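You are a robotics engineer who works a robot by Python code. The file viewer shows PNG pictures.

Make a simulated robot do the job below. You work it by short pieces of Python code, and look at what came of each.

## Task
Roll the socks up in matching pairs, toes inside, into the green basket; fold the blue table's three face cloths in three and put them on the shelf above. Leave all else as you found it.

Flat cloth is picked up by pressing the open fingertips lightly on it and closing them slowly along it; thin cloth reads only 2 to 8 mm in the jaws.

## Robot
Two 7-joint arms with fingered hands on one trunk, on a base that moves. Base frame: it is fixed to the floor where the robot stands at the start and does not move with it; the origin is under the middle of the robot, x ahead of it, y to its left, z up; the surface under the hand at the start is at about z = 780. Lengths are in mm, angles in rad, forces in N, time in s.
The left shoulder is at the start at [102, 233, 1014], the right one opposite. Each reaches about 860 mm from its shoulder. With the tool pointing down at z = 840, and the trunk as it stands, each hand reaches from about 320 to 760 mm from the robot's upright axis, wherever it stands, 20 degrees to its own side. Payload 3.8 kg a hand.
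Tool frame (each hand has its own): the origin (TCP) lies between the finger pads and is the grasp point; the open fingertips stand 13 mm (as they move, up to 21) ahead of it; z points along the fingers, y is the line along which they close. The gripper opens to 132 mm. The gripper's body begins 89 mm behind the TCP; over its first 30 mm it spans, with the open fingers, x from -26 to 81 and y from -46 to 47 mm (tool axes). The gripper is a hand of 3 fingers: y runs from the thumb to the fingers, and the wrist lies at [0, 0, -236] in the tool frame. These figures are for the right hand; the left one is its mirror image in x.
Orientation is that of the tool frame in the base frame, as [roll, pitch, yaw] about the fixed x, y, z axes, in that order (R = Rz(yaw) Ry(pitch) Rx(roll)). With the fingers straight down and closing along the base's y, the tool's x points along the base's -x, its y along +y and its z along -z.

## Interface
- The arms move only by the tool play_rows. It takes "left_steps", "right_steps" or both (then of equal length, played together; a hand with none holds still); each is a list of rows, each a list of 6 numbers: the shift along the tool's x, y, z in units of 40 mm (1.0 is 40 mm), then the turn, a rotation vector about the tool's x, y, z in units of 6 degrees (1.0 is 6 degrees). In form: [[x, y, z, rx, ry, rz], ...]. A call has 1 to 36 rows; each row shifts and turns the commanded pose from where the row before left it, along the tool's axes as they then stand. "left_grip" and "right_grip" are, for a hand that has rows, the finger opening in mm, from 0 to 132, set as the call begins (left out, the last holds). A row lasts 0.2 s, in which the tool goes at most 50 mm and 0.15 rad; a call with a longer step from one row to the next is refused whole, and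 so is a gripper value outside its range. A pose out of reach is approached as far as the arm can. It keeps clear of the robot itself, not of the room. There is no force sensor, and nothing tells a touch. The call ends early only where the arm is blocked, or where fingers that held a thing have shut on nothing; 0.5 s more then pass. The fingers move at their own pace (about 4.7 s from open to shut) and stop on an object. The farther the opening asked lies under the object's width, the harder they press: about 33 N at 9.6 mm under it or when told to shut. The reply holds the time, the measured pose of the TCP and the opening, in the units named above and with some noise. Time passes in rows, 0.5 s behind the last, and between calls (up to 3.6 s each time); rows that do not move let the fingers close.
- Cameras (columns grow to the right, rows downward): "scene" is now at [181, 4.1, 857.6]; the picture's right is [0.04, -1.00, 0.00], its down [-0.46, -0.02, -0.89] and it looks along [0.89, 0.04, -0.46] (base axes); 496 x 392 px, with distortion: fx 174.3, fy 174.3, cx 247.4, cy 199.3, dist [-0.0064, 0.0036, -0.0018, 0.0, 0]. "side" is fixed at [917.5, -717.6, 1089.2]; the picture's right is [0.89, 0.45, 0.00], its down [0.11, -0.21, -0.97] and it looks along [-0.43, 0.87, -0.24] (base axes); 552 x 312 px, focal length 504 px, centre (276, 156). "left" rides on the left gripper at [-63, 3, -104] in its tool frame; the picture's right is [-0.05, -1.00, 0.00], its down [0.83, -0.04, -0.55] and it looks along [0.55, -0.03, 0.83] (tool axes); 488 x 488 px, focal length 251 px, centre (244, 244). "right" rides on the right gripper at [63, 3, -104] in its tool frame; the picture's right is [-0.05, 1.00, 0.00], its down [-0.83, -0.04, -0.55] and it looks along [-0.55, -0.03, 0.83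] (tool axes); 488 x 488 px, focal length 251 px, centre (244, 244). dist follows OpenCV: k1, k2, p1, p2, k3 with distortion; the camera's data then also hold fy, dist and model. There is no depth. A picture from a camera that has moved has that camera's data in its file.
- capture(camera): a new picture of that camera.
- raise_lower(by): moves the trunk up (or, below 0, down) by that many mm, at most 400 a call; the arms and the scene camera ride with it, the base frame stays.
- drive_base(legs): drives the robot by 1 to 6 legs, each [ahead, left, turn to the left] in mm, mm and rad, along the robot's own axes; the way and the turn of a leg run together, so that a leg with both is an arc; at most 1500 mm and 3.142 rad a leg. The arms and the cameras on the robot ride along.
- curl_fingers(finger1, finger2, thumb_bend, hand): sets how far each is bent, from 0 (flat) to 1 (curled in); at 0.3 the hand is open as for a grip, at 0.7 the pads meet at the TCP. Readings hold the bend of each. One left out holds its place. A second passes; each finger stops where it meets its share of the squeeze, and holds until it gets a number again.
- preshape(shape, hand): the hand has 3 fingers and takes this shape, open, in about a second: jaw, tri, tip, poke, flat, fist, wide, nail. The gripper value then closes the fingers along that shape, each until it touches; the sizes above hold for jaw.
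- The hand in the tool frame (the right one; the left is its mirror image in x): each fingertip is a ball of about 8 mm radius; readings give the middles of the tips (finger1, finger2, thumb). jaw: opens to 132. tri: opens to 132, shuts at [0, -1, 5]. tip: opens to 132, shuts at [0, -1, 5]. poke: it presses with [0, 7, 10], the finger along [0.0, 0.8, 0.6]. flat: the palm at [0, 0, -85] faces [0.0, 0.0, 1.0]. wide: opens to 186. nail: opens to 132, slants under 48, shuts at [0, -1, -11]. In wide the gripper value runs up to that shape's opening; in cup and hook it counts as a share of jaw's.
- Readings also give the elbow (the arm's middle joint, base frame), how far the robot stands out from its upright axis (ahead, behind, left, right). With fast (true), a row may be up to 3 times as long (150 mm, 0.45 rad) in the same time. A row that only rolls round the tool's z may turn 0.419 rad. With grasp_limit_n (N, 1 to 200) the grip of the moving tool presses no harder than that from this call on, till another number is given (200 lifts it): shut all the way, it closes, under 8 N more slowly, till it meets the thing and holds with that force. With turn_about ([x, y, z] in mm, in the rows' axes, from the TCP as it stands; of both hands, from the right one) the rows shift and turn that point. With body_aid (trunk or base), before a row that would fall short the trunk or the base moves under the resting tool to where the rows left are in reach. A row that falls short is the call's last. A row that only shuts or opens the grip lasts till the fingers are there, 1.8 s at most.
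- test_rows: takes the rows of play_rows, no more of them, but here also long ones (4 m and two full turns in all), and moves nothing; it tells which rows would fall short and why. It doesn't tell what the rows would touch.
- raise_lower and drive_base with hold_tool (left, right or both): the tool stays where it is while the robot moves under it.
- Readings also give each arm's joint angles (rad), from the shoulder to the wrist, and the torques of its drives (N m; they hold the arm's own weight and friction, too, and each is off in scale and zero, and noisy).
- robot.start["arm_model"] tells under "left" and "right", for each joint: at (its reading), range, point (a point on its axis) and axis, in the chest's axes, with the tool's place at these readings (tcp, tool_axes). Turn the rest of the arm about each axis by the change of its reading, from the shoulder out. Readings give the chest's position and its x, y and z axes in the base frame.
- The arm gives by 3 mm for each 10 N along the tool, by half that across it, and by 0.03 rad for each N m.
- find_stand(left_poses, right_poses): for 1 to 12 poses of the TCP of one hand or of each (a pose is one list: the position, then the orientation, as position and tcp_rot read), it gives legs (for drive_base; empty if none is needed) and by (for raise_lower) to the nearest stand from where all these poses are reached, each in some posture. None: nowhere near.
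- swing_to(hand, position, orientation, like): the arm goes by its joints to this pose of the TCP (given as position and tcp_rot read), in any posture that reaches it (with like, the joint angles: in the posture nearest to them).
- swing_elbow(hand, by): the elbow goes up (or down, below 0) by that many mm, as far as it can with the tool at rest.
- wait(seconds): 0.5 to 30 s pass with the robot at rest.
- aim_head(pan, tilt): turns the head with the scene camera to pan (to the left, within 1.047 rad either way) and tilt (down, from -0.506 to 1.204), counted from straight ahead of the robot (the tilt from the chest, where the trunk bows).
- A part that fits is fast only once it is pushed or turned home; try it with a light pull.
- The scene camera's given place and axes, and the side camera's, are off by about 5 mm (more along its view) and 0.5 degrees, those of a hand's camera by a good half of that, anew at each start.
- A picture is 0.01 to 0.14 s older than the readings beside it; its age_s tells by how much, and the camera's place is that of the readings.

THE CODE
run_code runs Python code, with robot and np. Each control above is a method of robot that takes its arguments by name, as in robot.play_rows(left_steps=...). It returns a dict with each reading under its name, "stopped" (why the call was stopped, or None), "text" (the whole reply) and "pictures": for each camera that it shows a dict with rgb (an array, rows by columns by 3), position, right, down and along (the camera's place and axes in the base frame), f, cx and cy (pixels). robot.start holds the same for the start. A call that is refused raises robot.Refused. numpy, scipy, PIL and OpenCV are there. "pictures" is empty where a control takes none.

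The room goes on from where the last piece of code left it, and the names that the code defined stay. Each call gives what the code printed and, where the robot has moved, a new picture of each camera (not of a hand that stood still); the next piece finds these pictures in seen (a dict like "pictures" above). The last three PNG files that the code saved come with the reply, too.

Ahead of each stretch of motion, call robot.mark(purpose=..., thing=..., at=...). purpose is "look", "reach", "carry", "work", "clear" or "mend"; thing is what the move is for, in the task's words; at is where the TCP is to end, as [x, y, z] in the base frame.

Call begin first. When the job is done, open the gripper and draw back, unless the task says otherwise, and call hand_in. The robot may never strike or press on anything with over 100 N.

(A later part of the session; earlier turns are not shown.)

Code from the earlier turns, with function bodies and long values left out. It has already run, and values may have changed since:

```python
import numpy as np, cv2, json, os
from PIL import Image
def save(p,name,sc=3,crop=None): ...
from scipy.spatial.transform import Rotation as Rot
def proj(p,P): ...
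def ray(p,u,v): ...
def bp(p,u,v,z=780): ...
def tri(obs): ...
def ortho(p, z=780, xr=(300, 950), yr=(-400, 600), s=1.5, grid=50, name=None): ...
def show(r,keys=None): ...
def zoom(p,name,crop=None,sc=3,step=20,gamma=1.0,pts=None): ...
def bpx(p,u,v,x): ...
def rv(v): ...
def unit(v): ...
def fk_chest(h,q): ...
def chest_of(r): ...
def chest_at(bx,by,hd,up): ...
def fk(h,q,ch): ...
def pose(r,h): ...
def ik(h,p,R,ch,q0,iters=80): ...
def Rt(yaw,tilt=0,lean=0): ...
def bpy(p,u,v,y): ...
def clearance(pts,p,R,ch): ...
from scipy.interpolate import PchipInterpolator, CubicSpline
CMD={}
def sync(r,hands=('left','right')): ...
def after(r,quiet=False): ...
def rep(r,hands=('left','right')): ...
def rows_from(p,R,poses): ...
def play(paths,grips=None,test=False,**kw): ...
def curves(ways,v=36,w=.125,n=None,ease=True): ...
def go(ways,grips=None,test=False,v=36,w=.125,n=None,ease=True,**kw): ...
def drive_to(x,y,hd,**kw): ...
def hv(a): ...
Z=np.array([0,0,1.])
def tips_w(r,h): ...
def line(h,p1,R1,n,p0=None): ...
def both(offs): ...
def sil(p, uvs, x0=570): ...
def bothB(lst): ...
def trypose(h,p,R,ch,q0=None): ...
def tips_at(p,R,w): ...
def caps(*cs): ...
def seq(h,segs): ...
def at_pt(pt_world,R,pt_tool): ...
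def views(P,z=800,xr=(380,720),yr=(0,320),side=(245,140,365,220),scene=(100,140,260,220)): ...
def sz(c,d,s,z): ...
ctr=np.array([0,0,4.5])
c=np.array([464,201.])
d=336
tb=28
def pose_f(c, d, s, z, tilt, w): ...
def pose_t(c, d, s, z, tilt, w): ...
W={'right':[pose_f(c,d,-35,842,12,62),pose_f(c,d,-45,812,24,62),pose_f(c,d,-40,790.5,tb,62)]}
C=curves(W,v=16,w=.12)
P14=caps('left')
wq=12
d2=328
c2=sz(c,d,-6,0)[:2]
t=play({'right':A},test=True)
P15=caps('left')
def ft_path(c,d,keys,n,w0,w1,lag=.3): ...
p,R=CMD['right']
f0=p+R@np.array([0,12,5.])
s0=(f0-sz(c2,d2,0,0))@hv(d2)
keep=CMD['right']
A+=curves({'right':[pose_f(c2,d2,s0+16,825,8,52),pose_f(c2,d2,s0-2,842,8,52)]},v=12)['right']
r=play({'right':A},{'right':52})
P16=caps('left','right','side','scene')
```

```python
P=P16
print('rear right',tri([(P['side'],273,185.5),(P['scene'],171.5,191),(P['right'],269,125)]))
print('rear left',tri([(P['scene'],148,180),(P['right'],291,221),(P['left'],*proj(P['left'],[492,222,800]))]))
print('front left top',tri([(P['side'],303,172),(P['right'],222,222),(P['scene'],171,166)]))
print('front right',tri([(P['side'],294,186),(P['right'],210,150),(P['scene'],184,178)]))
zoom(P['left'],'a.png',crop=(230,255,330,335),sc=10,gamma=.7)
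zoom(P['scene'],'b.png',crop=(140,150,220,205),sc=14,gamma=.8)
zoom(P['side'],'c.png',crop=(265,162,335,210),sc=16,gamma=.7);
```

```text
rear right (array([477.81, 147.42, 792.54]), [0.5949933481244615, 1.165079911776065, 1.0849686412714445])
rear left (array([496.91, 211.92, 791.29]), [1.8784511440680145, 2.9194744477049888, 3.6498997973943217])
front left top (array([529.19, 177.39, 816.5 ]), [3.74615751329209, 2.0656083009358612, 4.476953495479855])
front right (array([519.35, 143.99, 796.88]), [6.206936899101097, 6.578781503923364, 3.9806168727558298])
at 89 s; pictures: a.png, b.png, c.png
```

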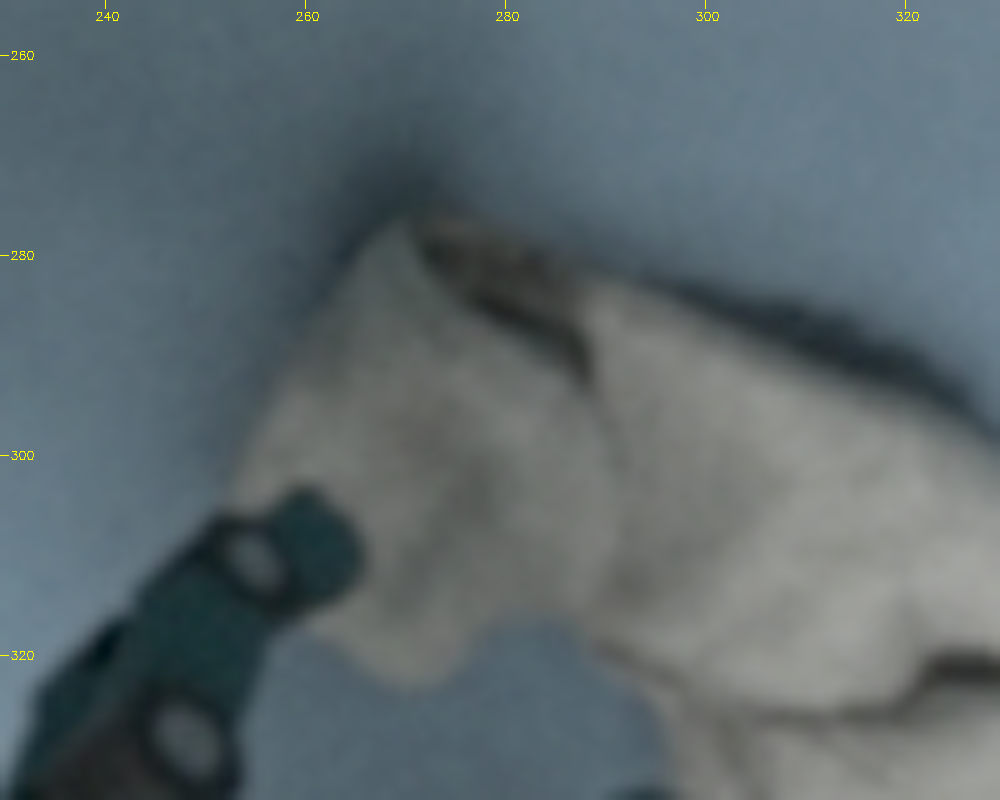

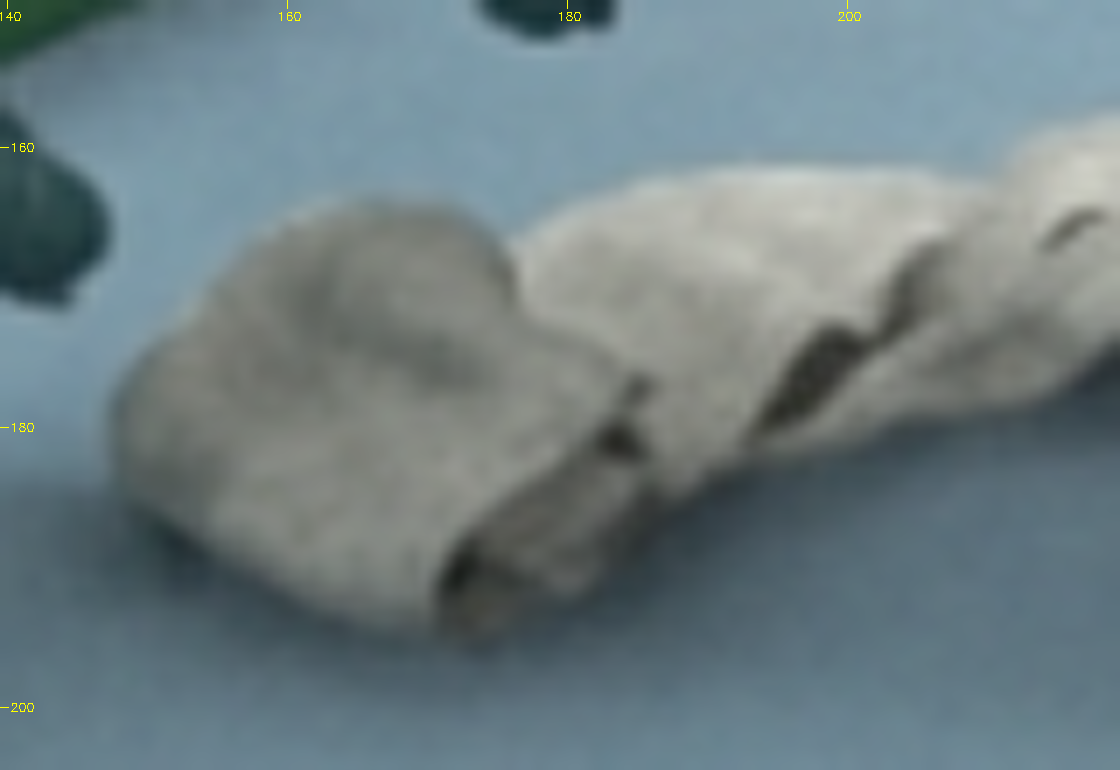

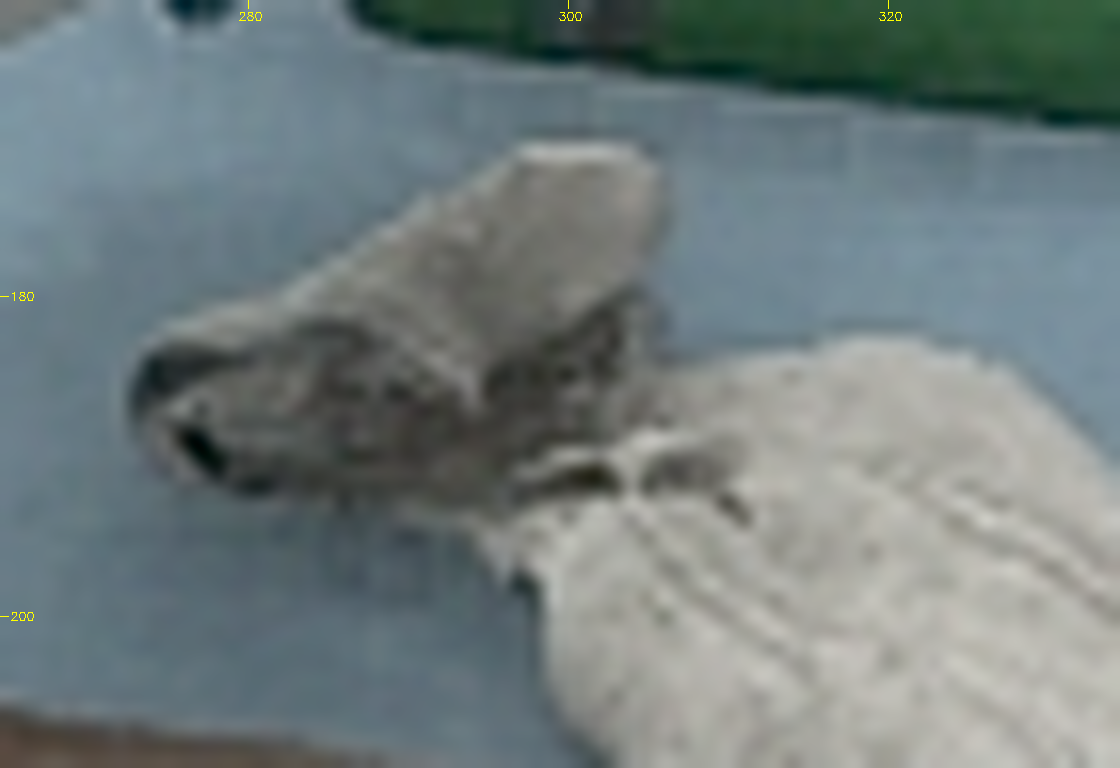

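```python
c=np.array([487.5,179.5]);d=337;wo=38
W={'right':[pose_t(c,d,39,830,6,wo),pose_t(c,d,39,808,5,wo),pose_t(c,d,40,793.5,5,wo)]}
r=go(W,{'right':wo},v=9);rep(r,['right'])
P17=caps('left','right')
a=zoom(P17['left'],None,crop=(220,250,340,340),sc=7,gamma=.7);b=zoom(P17['right'],None,crop=(140,130,350,287),sc=4,gamma=.7)
Image.fromarray(np.hstack([a[:628],b[:628]])).save('a.png')
```

```text
right t 91.4 pos [498.3 174.9 798.3] err [-0.02 -0.01  3.26] rot [ 0.08 -0.11  0.11] w 37.9 tips [[11.3, 27.3, 5.4], [-12.3, 26.9, 5.2], [0.4, -27.7, 4.1]] 
    q [1.937, 0.527, -1.562, 1.489, -1.599, 1.365, 2.395] tq [13.37, 2.94, 4.46, 0.21, 0.03, -0.03, -0.04] elb [565.9, -92.1, 1112.1]
at 92 s; pictures: scene, right, side, a.png
```

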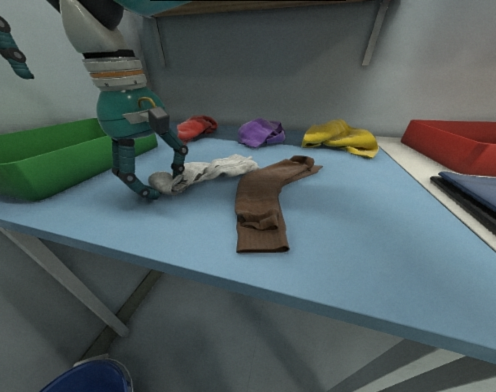

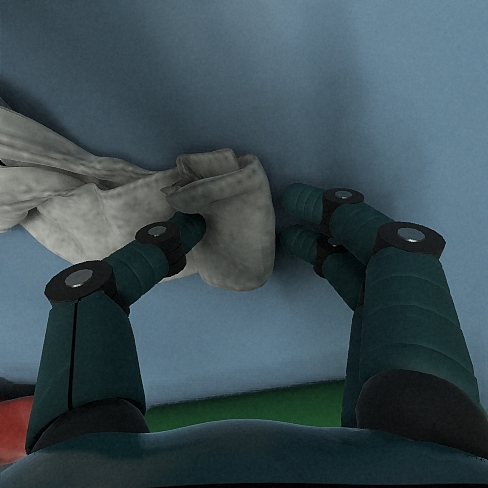

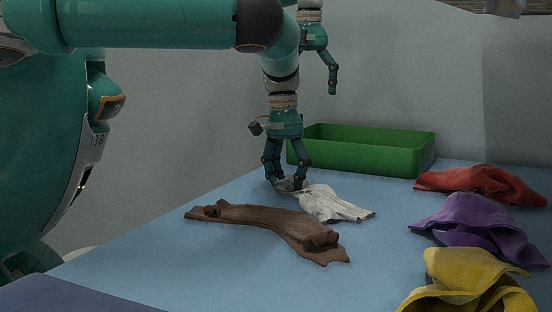

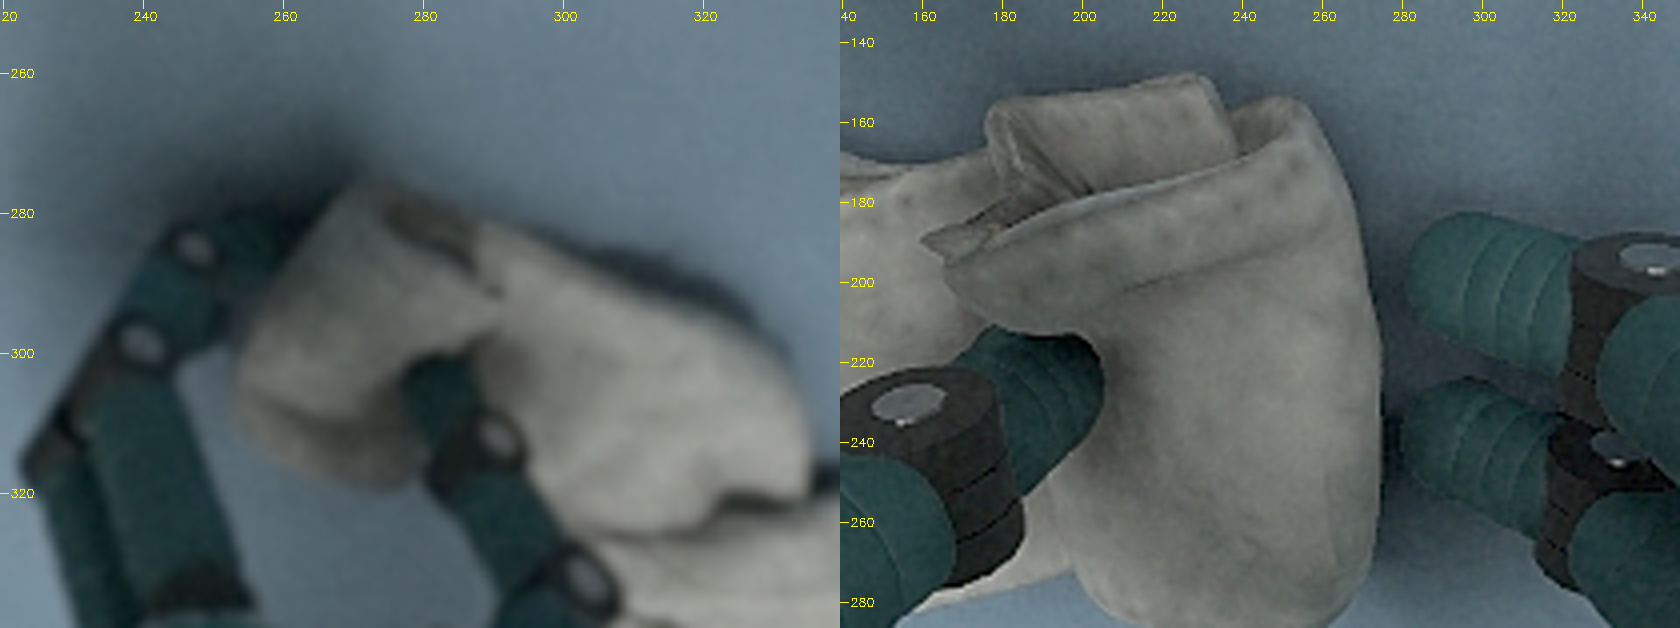

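```python
def th_path(c,d,keys,n,w0,w1,lag=.3):
    """keys: (fraction, thumb s, thumb z, tilt[, heading])"""
    k=np.array(keys,float);f=PchipInterpolator(k[:,0],k[:,1:]);out=[]
    for i in range(n):
        v=f((i+1)/n);w=w0+np.sign(w1-w0)*min(abs(w1-w0),5.6*(i+1+lag))
        dd=v[3] if len(v)>3 else d
        out.append(at_pt(sz(c,d,v[0],v[1]),Rt(dd-180,v[2]),[0,-w/2-9,4]))
    return out
A=th_path(c,d,[(0,40,794,5,337),(.12,40,795,8,337),(.3,40,795,5,337),(.5,41,795.5,-8,335),(.8,46,797,-36,331),(1,50,798,-52,329)],15,wo,6)
r=play({'right':A},{'right':6});rep(r,['right'])
def closeup(lc=(220,250,340,340),rc=(140,130,350,287)):
    P=caps('left','right','scene','side')
    a=zoom(P['left'],None,crop=lc,sc=7,gamma=.7);b=zoom(P['right'],None,crop=rc,sc=4,gamma=.7);h=min(len(a),len(b))
    Image.fromarray(np.hstack([a[:h],b[:h]])).save('a.png');return P
P18=closeup();zoom(P18['scene'],'b.png',crop=(140,130,260,205),sc=10,gamma=.8);
```

```text
right t 94.9 pos [530.5 160.9 810.6] err [ 0.61 -1.25  0.68] rot [-0.29 -0.17 -0.01] w 10.4 tips [[11.6, 10.4, 4.2], [-11.3, 11.9, 5.1], [0.7, -9.6, 2.3]] 
    q [1.457, 0.771, -1.1, 1.22, -0.935, 1.232, 1.651] tq [15.99, 5.71, 6.24, 2.94, 0.68, -0.04, 0.03] elb [596.8, -214.9, 1006.0]
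at 95 s; pictures: scene, right, side, a.png, b.png
```

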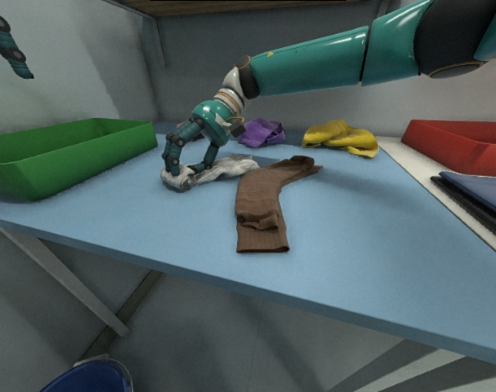

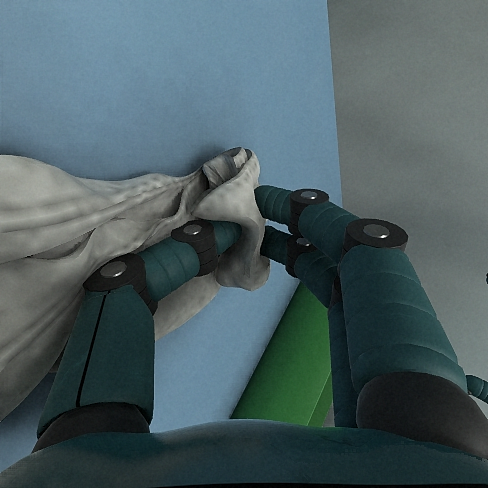

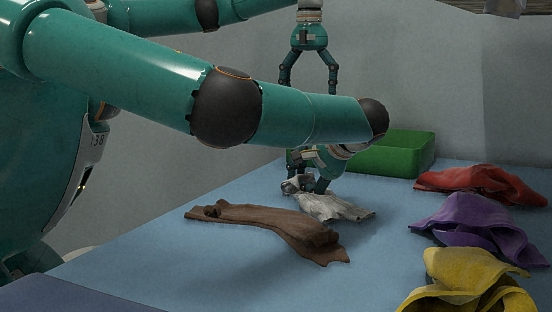

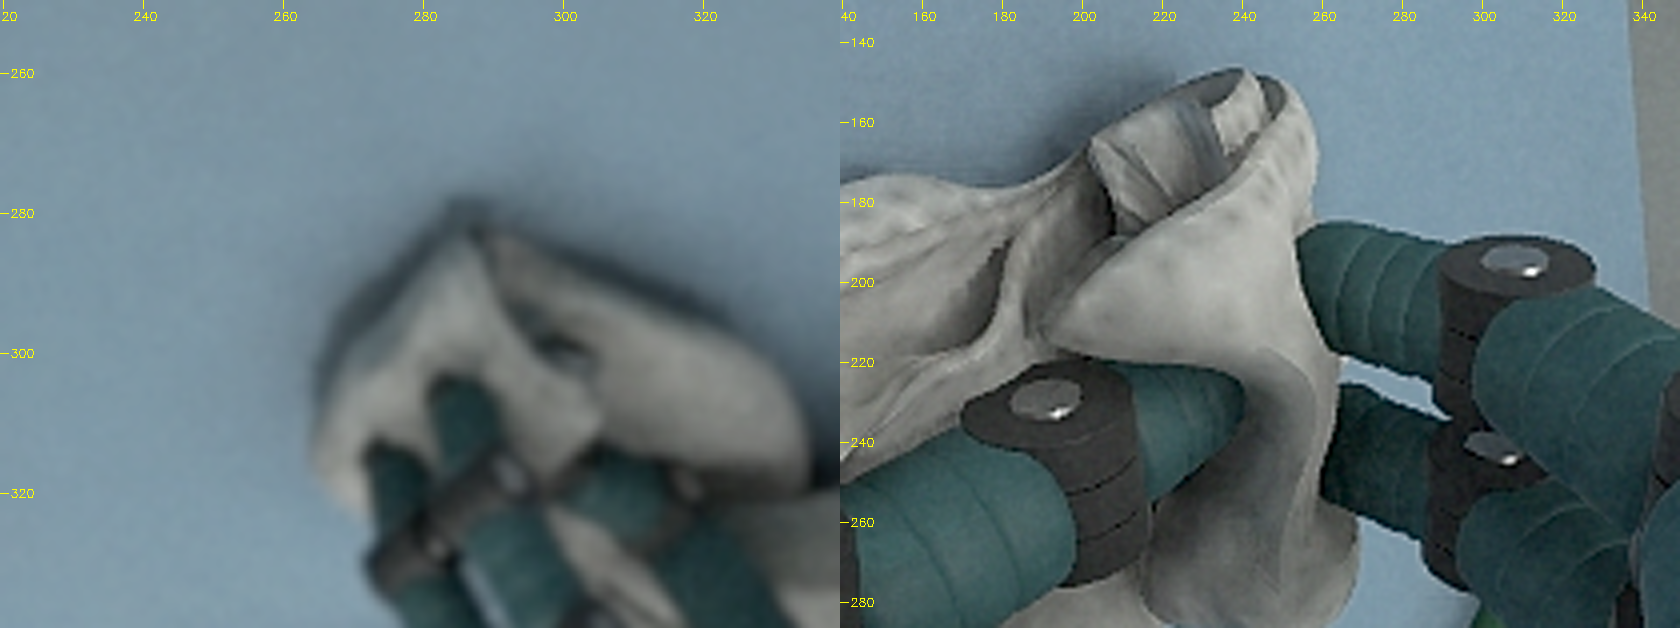

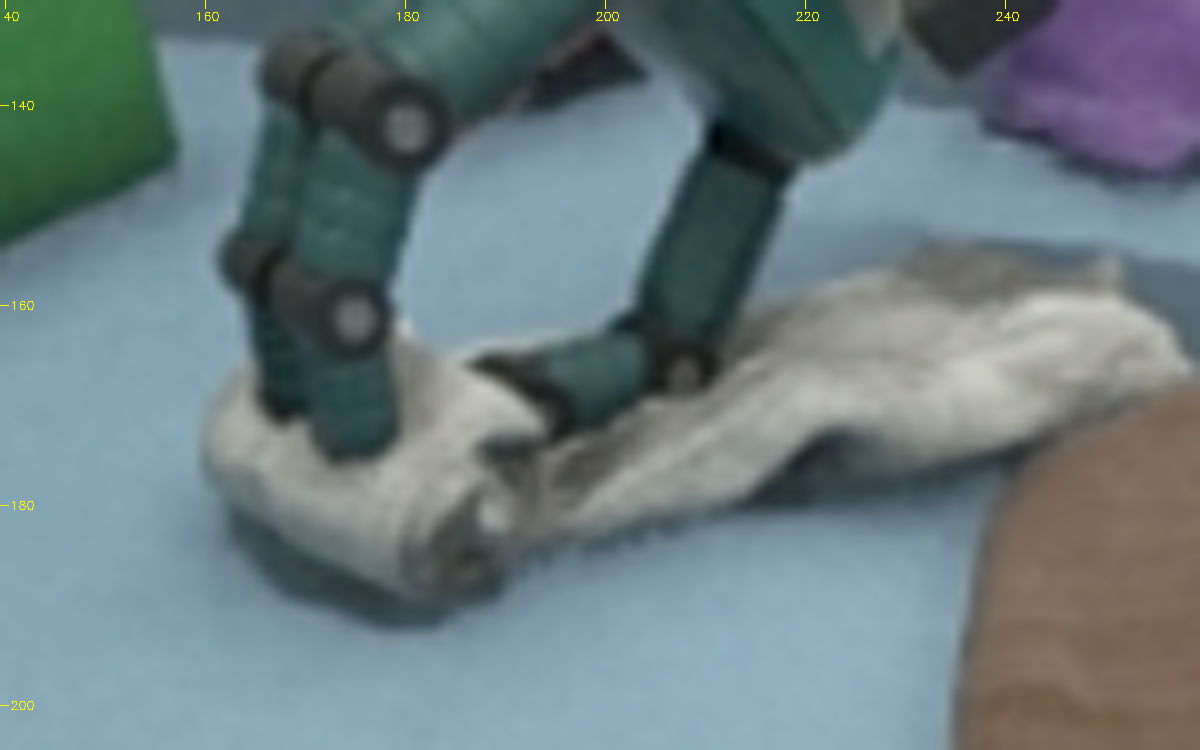

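```python
A=th_path(c,d,[(0,50,799,-52,329),(.35,51,802,-50,329),(.6,64,808,-46,329),(.8,84,822,-34,329),(1,92,846,-18,329)],13,10,44)
keep=CMD['right'];CMD['right']=A[-1]
A+=curves({'right':[pose_f(c,329,22,850,10,44),pose_f(c,329,8,838,30,44)]},v=14,w=.125)['right'][1:];CMD['right']=keep
t=play({'right':list(A)},test=True)
if 'every row is in reach' in t['text']:
    r=play({'right':A},{'right':44});rep(r,['right'])
P19=caps('left','right','side','scene');views(P19,side=(265,140,385,230),scene=(120,130,280,210));zoom(P19['right'],'c.png',crop=(100,90,360,290),sc=4,gamma=.8);
```

```text
every row is in reach
right fingertips at the last pose, as now bent (base frame): [[503.0, 156.0, 848.0], [514.0, 177.0, 847.0], [522.0, 158.0, 860.0]]
Traceback (most recent call last):
  File "code49", line 7, in <module>
    r=play({'right':A},{'right':44});rep(r,['right'])
  File "code10", line 32, in play
    r=robot.play_rows(**args,**kw)
Refused: row 14 steps farther than a row can; nothing moved
at 95 s; pictures: scene, side
```

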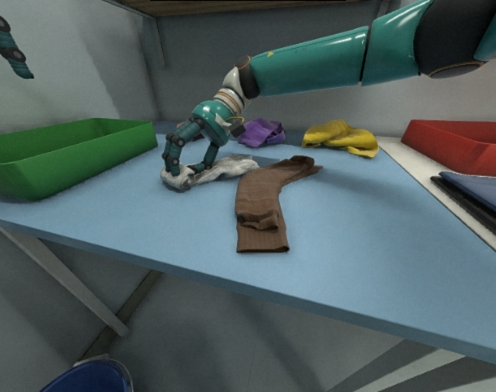

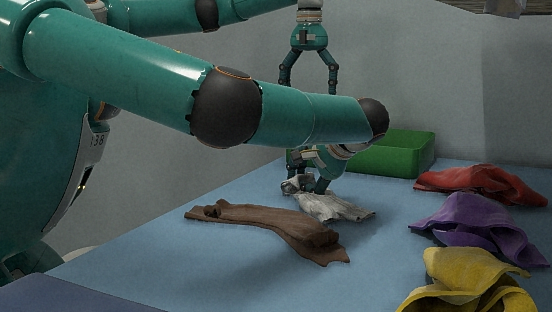

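```python
def split(paths,vmax=46,wmax=.142):
    n=max(len(v) for v in paths.values());hs=list(paths)
    P={h:[CMD[h]]+list(paths[h])+[(list(paths[h]) or [CMD[h]])[-1]]*(n-len(paths[h])) for h in hs};out={h:[] for h in hs}
    for i in range(n):
        k=max(int(np.ceil(max(np.linalg.norm(P[h][i+1][0]-P[h][i][0])/vmax,Rot.from_matrix(P[h][i][1].T@P[h][i+1][1]).magnitude()/wmax,.5))) for h in hs)
        for h in hs:
            (pa,Ra),(pb,Rb)=P[h][i],P[h][i+1];w=Rot.from_matrix(Ra.T@Rb).as_rotvec()
            for j in range(1,k+1): out[h].append((pa+(pb-pa)*j/k,Ra@rv(w*j/k)))
    return out
def run(paths,grips=None,quiet=False,**kw):
    paths=split(paths);n=len(next(iter(paths.values())))
    if n<=36:
        t=robot.test_rows(**{h+'_steps':rows_from(*CMD[h],v) for h,v in paths.items()})
        if 'every row is in reach' not in t['text']:
            print(t['text']);raise RuntimeError('not in reach')
        r=play(paths,grips,**kw)
    else:
        m=int(np.ceil(n/np.ceil(n/36)))
        for i in range(0,n,m):
            r=run({h:v[i:i+m] for h,v in paths.items()},grips if i==0 else None,quiet=True,**kw)
            if r['stopped']:break
    if not quiet: rep(r,list(paths))
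    return r
r=run({'right':A},{'right':44})
P19=caps('left','right','side','scene');views(P19,side=(265,140,385,230),scene=(120,130,280,210));zoom(P19['right'],'c.png',crop=(100,90,360,290),sc=4,gamma=.8);
```

```text
right t 100.3 pos [515.5 162.3 858.4] err [ 1.02 -0.99  1.07] rot [0.11 0.05 0.31] w 44.0 tips [[12.1, 30.0, 5.1], [-11.7, 29.8, 5.0], [0.0, -31.2, 4.9]] 
    q [2.145, 0.358, -1.693, 1.41, -1.6, 1.674, 2.634] tq [15.87, 4.92, 5.95, -0.33, -0.29, 0.32, -0.06] elb [519.2, -38.9, 1159.1]
at 100 s; pictures: scene, right, side, a.png, b.png, c.png
```

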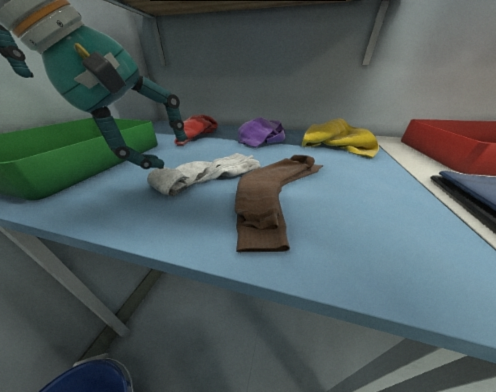

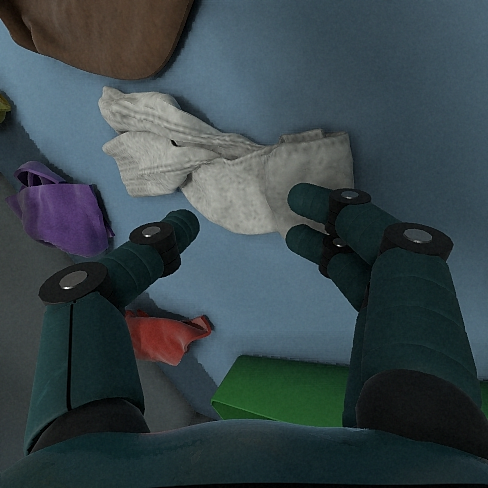

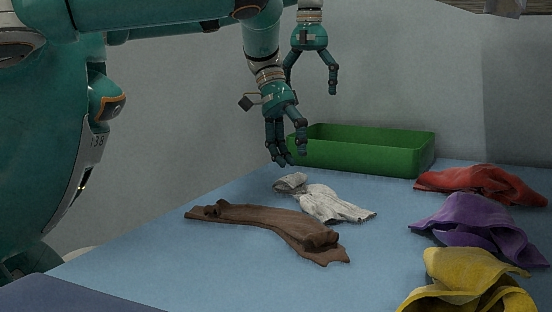

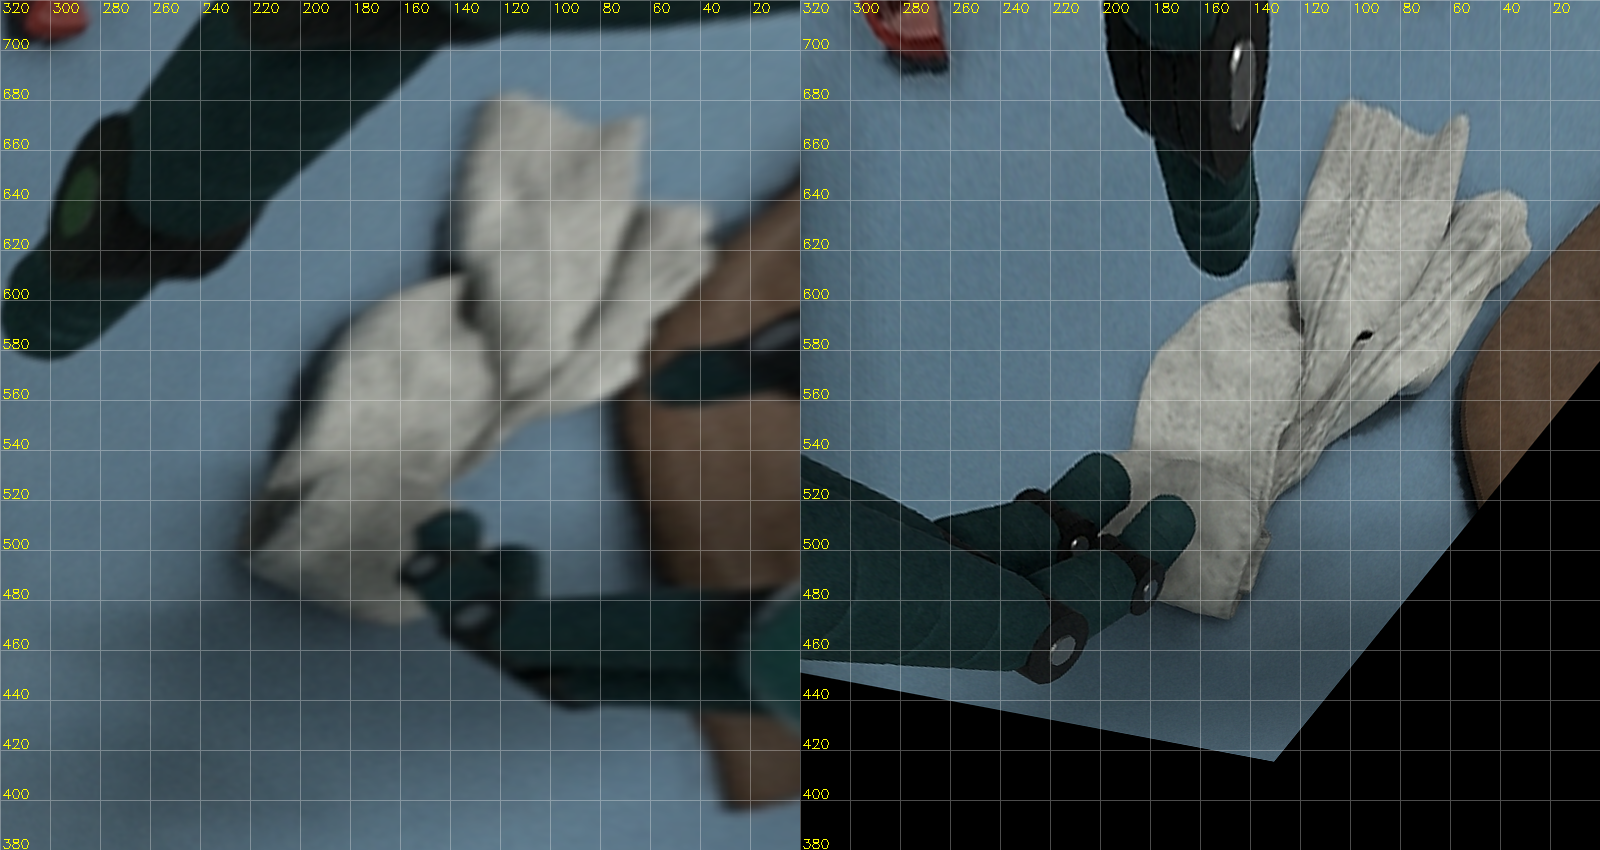

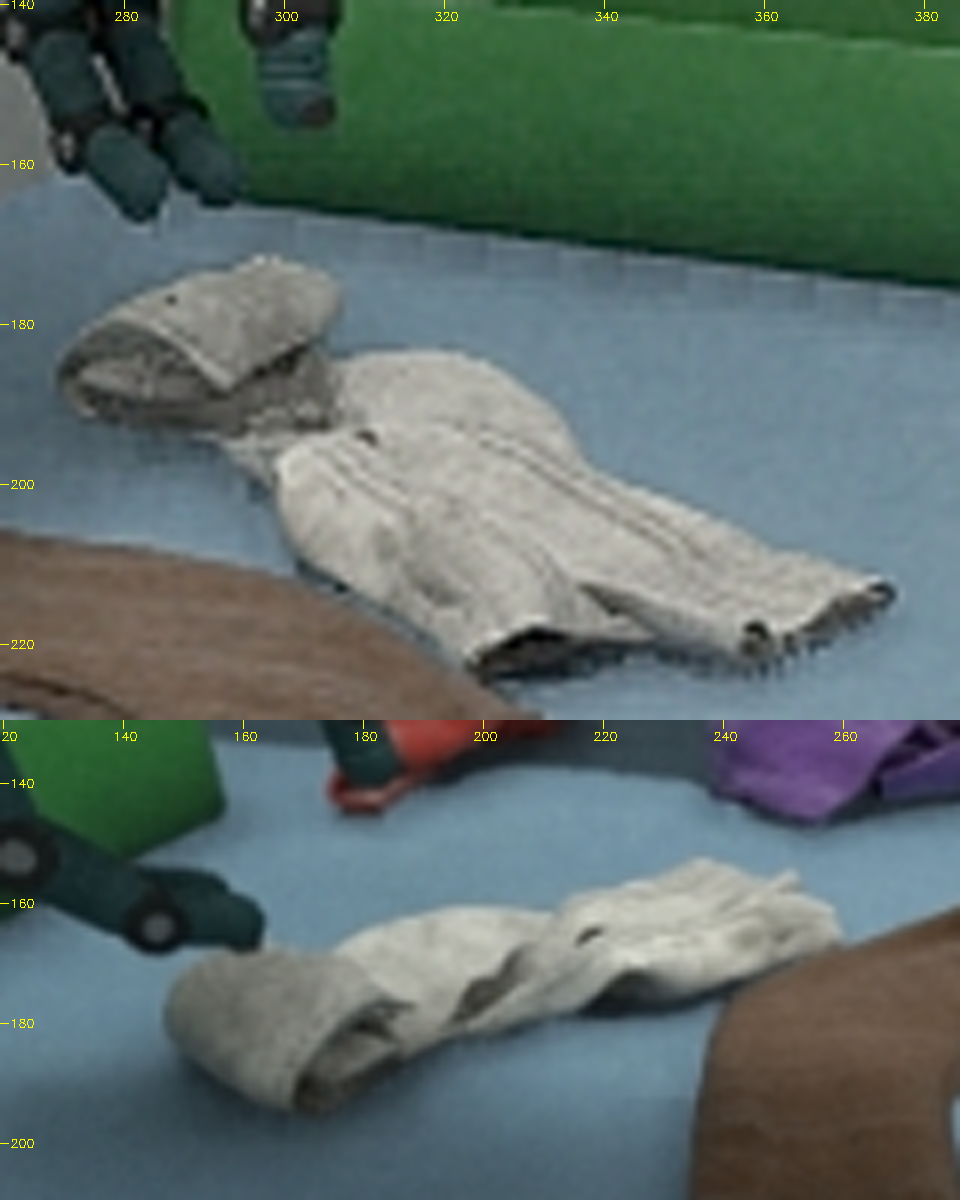

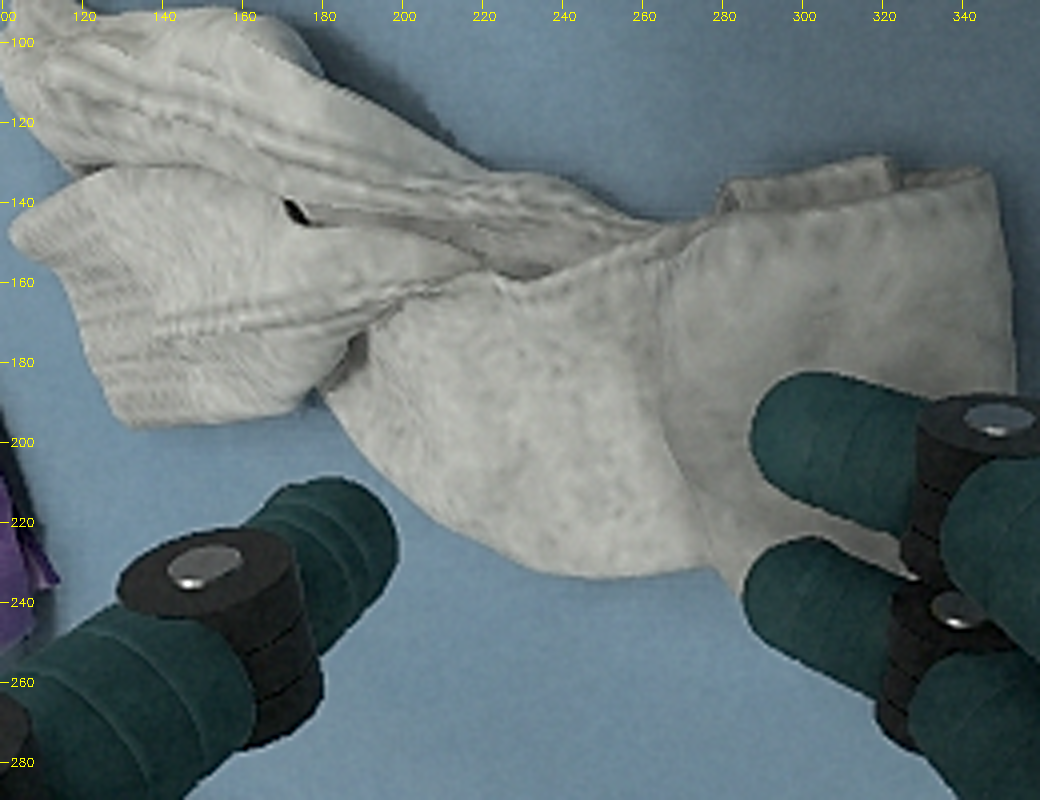

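```python
c=np.array([483.5,180.]);d=340;wo=24
W={'right':[pose_t(c,d,25,838,14,wo),pose_t(c,d,26,812,9,wo),pose_t(c,d,27,796,9,wo)]}
C=curves(W,v=10);r=run(C,{'right':wo})
A=th_path(c,d,[(0,27,796,9),(.5,27,796,10),(1,27,796,5)],6,wo,0)
r=run({'right':A},{'right':0},grasp_limit_n=6)
P20=closeup();zoom(P20['scene'],'b.png',crop=(120,130,240,205),sc=10,gamma=.8);
```

```text
right t 102.8 pos [489.6 177.9 799.1] err [ 0.81 -0.17  2.43] rot [ 0.2  -0.11  0.03] w 23.3 tips [[12.6, 20.1, 5.0], [-12.1, 20.6, 5.3], [-0.4, -20.0, 4.3]] 
    q [1.977, 0.48, -1.597, 1.499, -1.627, 1.391, 2.414] tq [14.56, 3.03, 4.81, 0.39, -0.21, -0.03, -0.03] elb [556.1, -77.1, 1117.9]
right t 104.8 pos [500.7 174.1 802.2] err [0.58 0.15 3.  ] rot [ 0.19 -0.12 -0.1 ] w 0.0 tips [[12.1, 5.1, 5.8], [-12.0, 4.6, 6.1], [-0.2, -10.2, 3.6]] 
    q [1.953, 0.539, -1.567, 1.499, -1.592, 1.363, 2.342] tq [13.33, 3.25, 4.84, 0.78, -0.1, -0.19, -0.05] elb [566.9, -94.1, 1115.9]
at 105 s; pictures: scene, right, side, a.png, b.png
```

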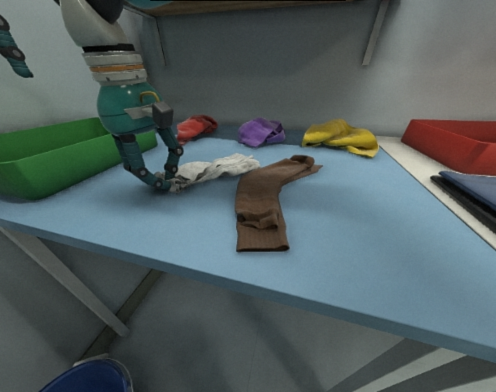

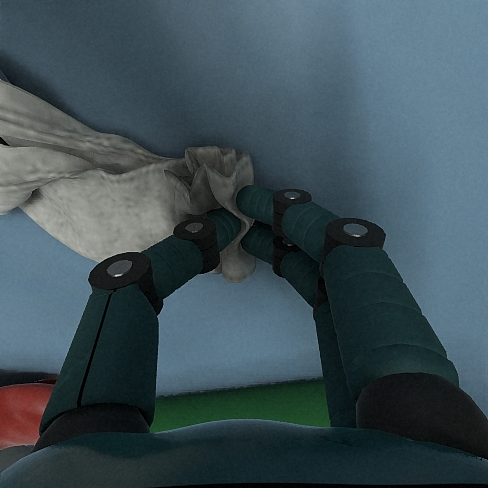

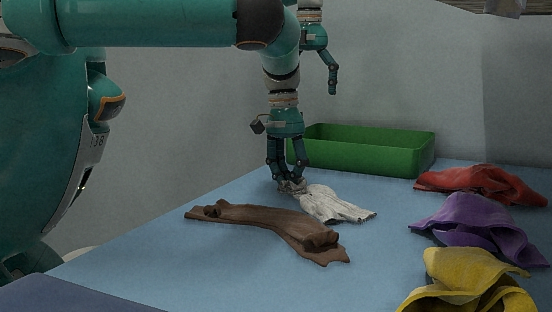

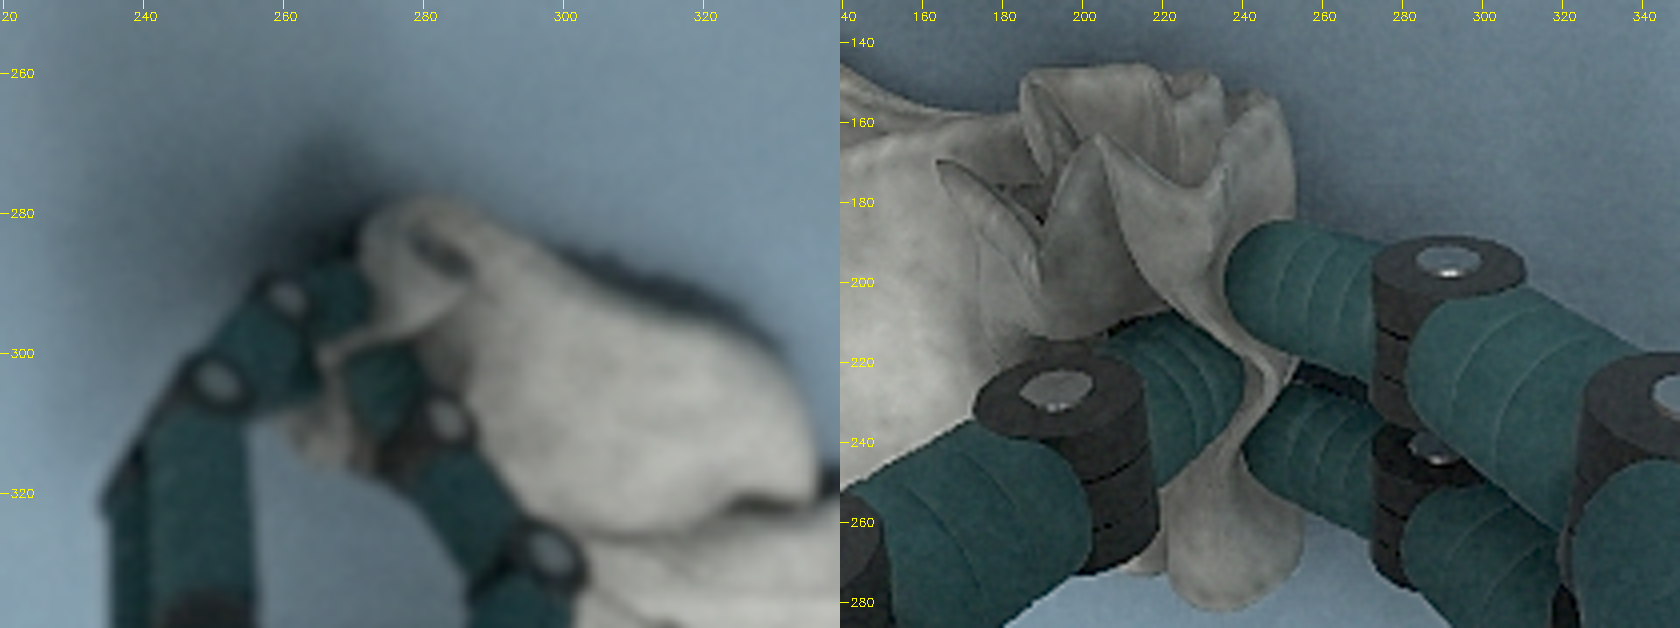

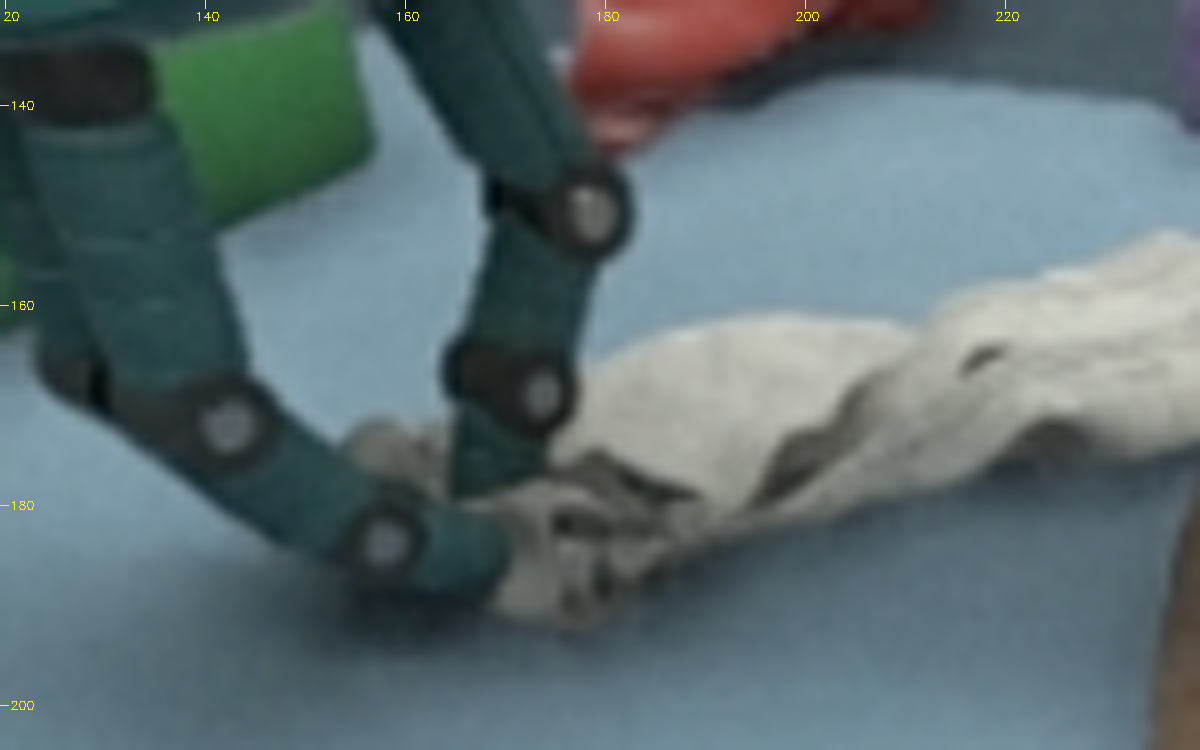

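```python
c3=np.array([492,177.]);d3=331
W={'right':[at_pt(sz(c3,d3,13,815),Rt(158,-4),ctr),at_pt(sz(c3,d3,26,832),Rt(154,-17),ctr),at_pt(sz(c3,d3,48,840),Rt(150,-33),ctr)]}
r=run(curves(W,v=11,w=.11))
P21=closeup(lc=(230,250,350,340),rc=(110,130,320,287));zoom(P21['scene'],'b.png',crop=(140,120,260,200),sc=10,gamma=.8);zoom(P21['side'],'c.png',crop=(270,140,385,230),sc=9,gamma=.7);
```

```text
right t 107.2 pos [537.3 151.6 844.3] err [ 1.2  -0.9   0.53] rot [ 0.08  0.04 -0.07] w 0.0 tips [[12.1, 5.1, 5.8], [-11.2, 4.6, 6.6], [0.3, -9.3, 3.9]] 
    q [1.679, 0.853, -1.244, 1.426, -1.14, 1.232, 1.951] tq [16.52, 3.97, 6.4, 1.41, 0.33, -0.18, 0.06] elb [611.1, -208.0, 1071.9]
at 107 s; pictures: scene, right, side, a.png, b.png, c.png
```

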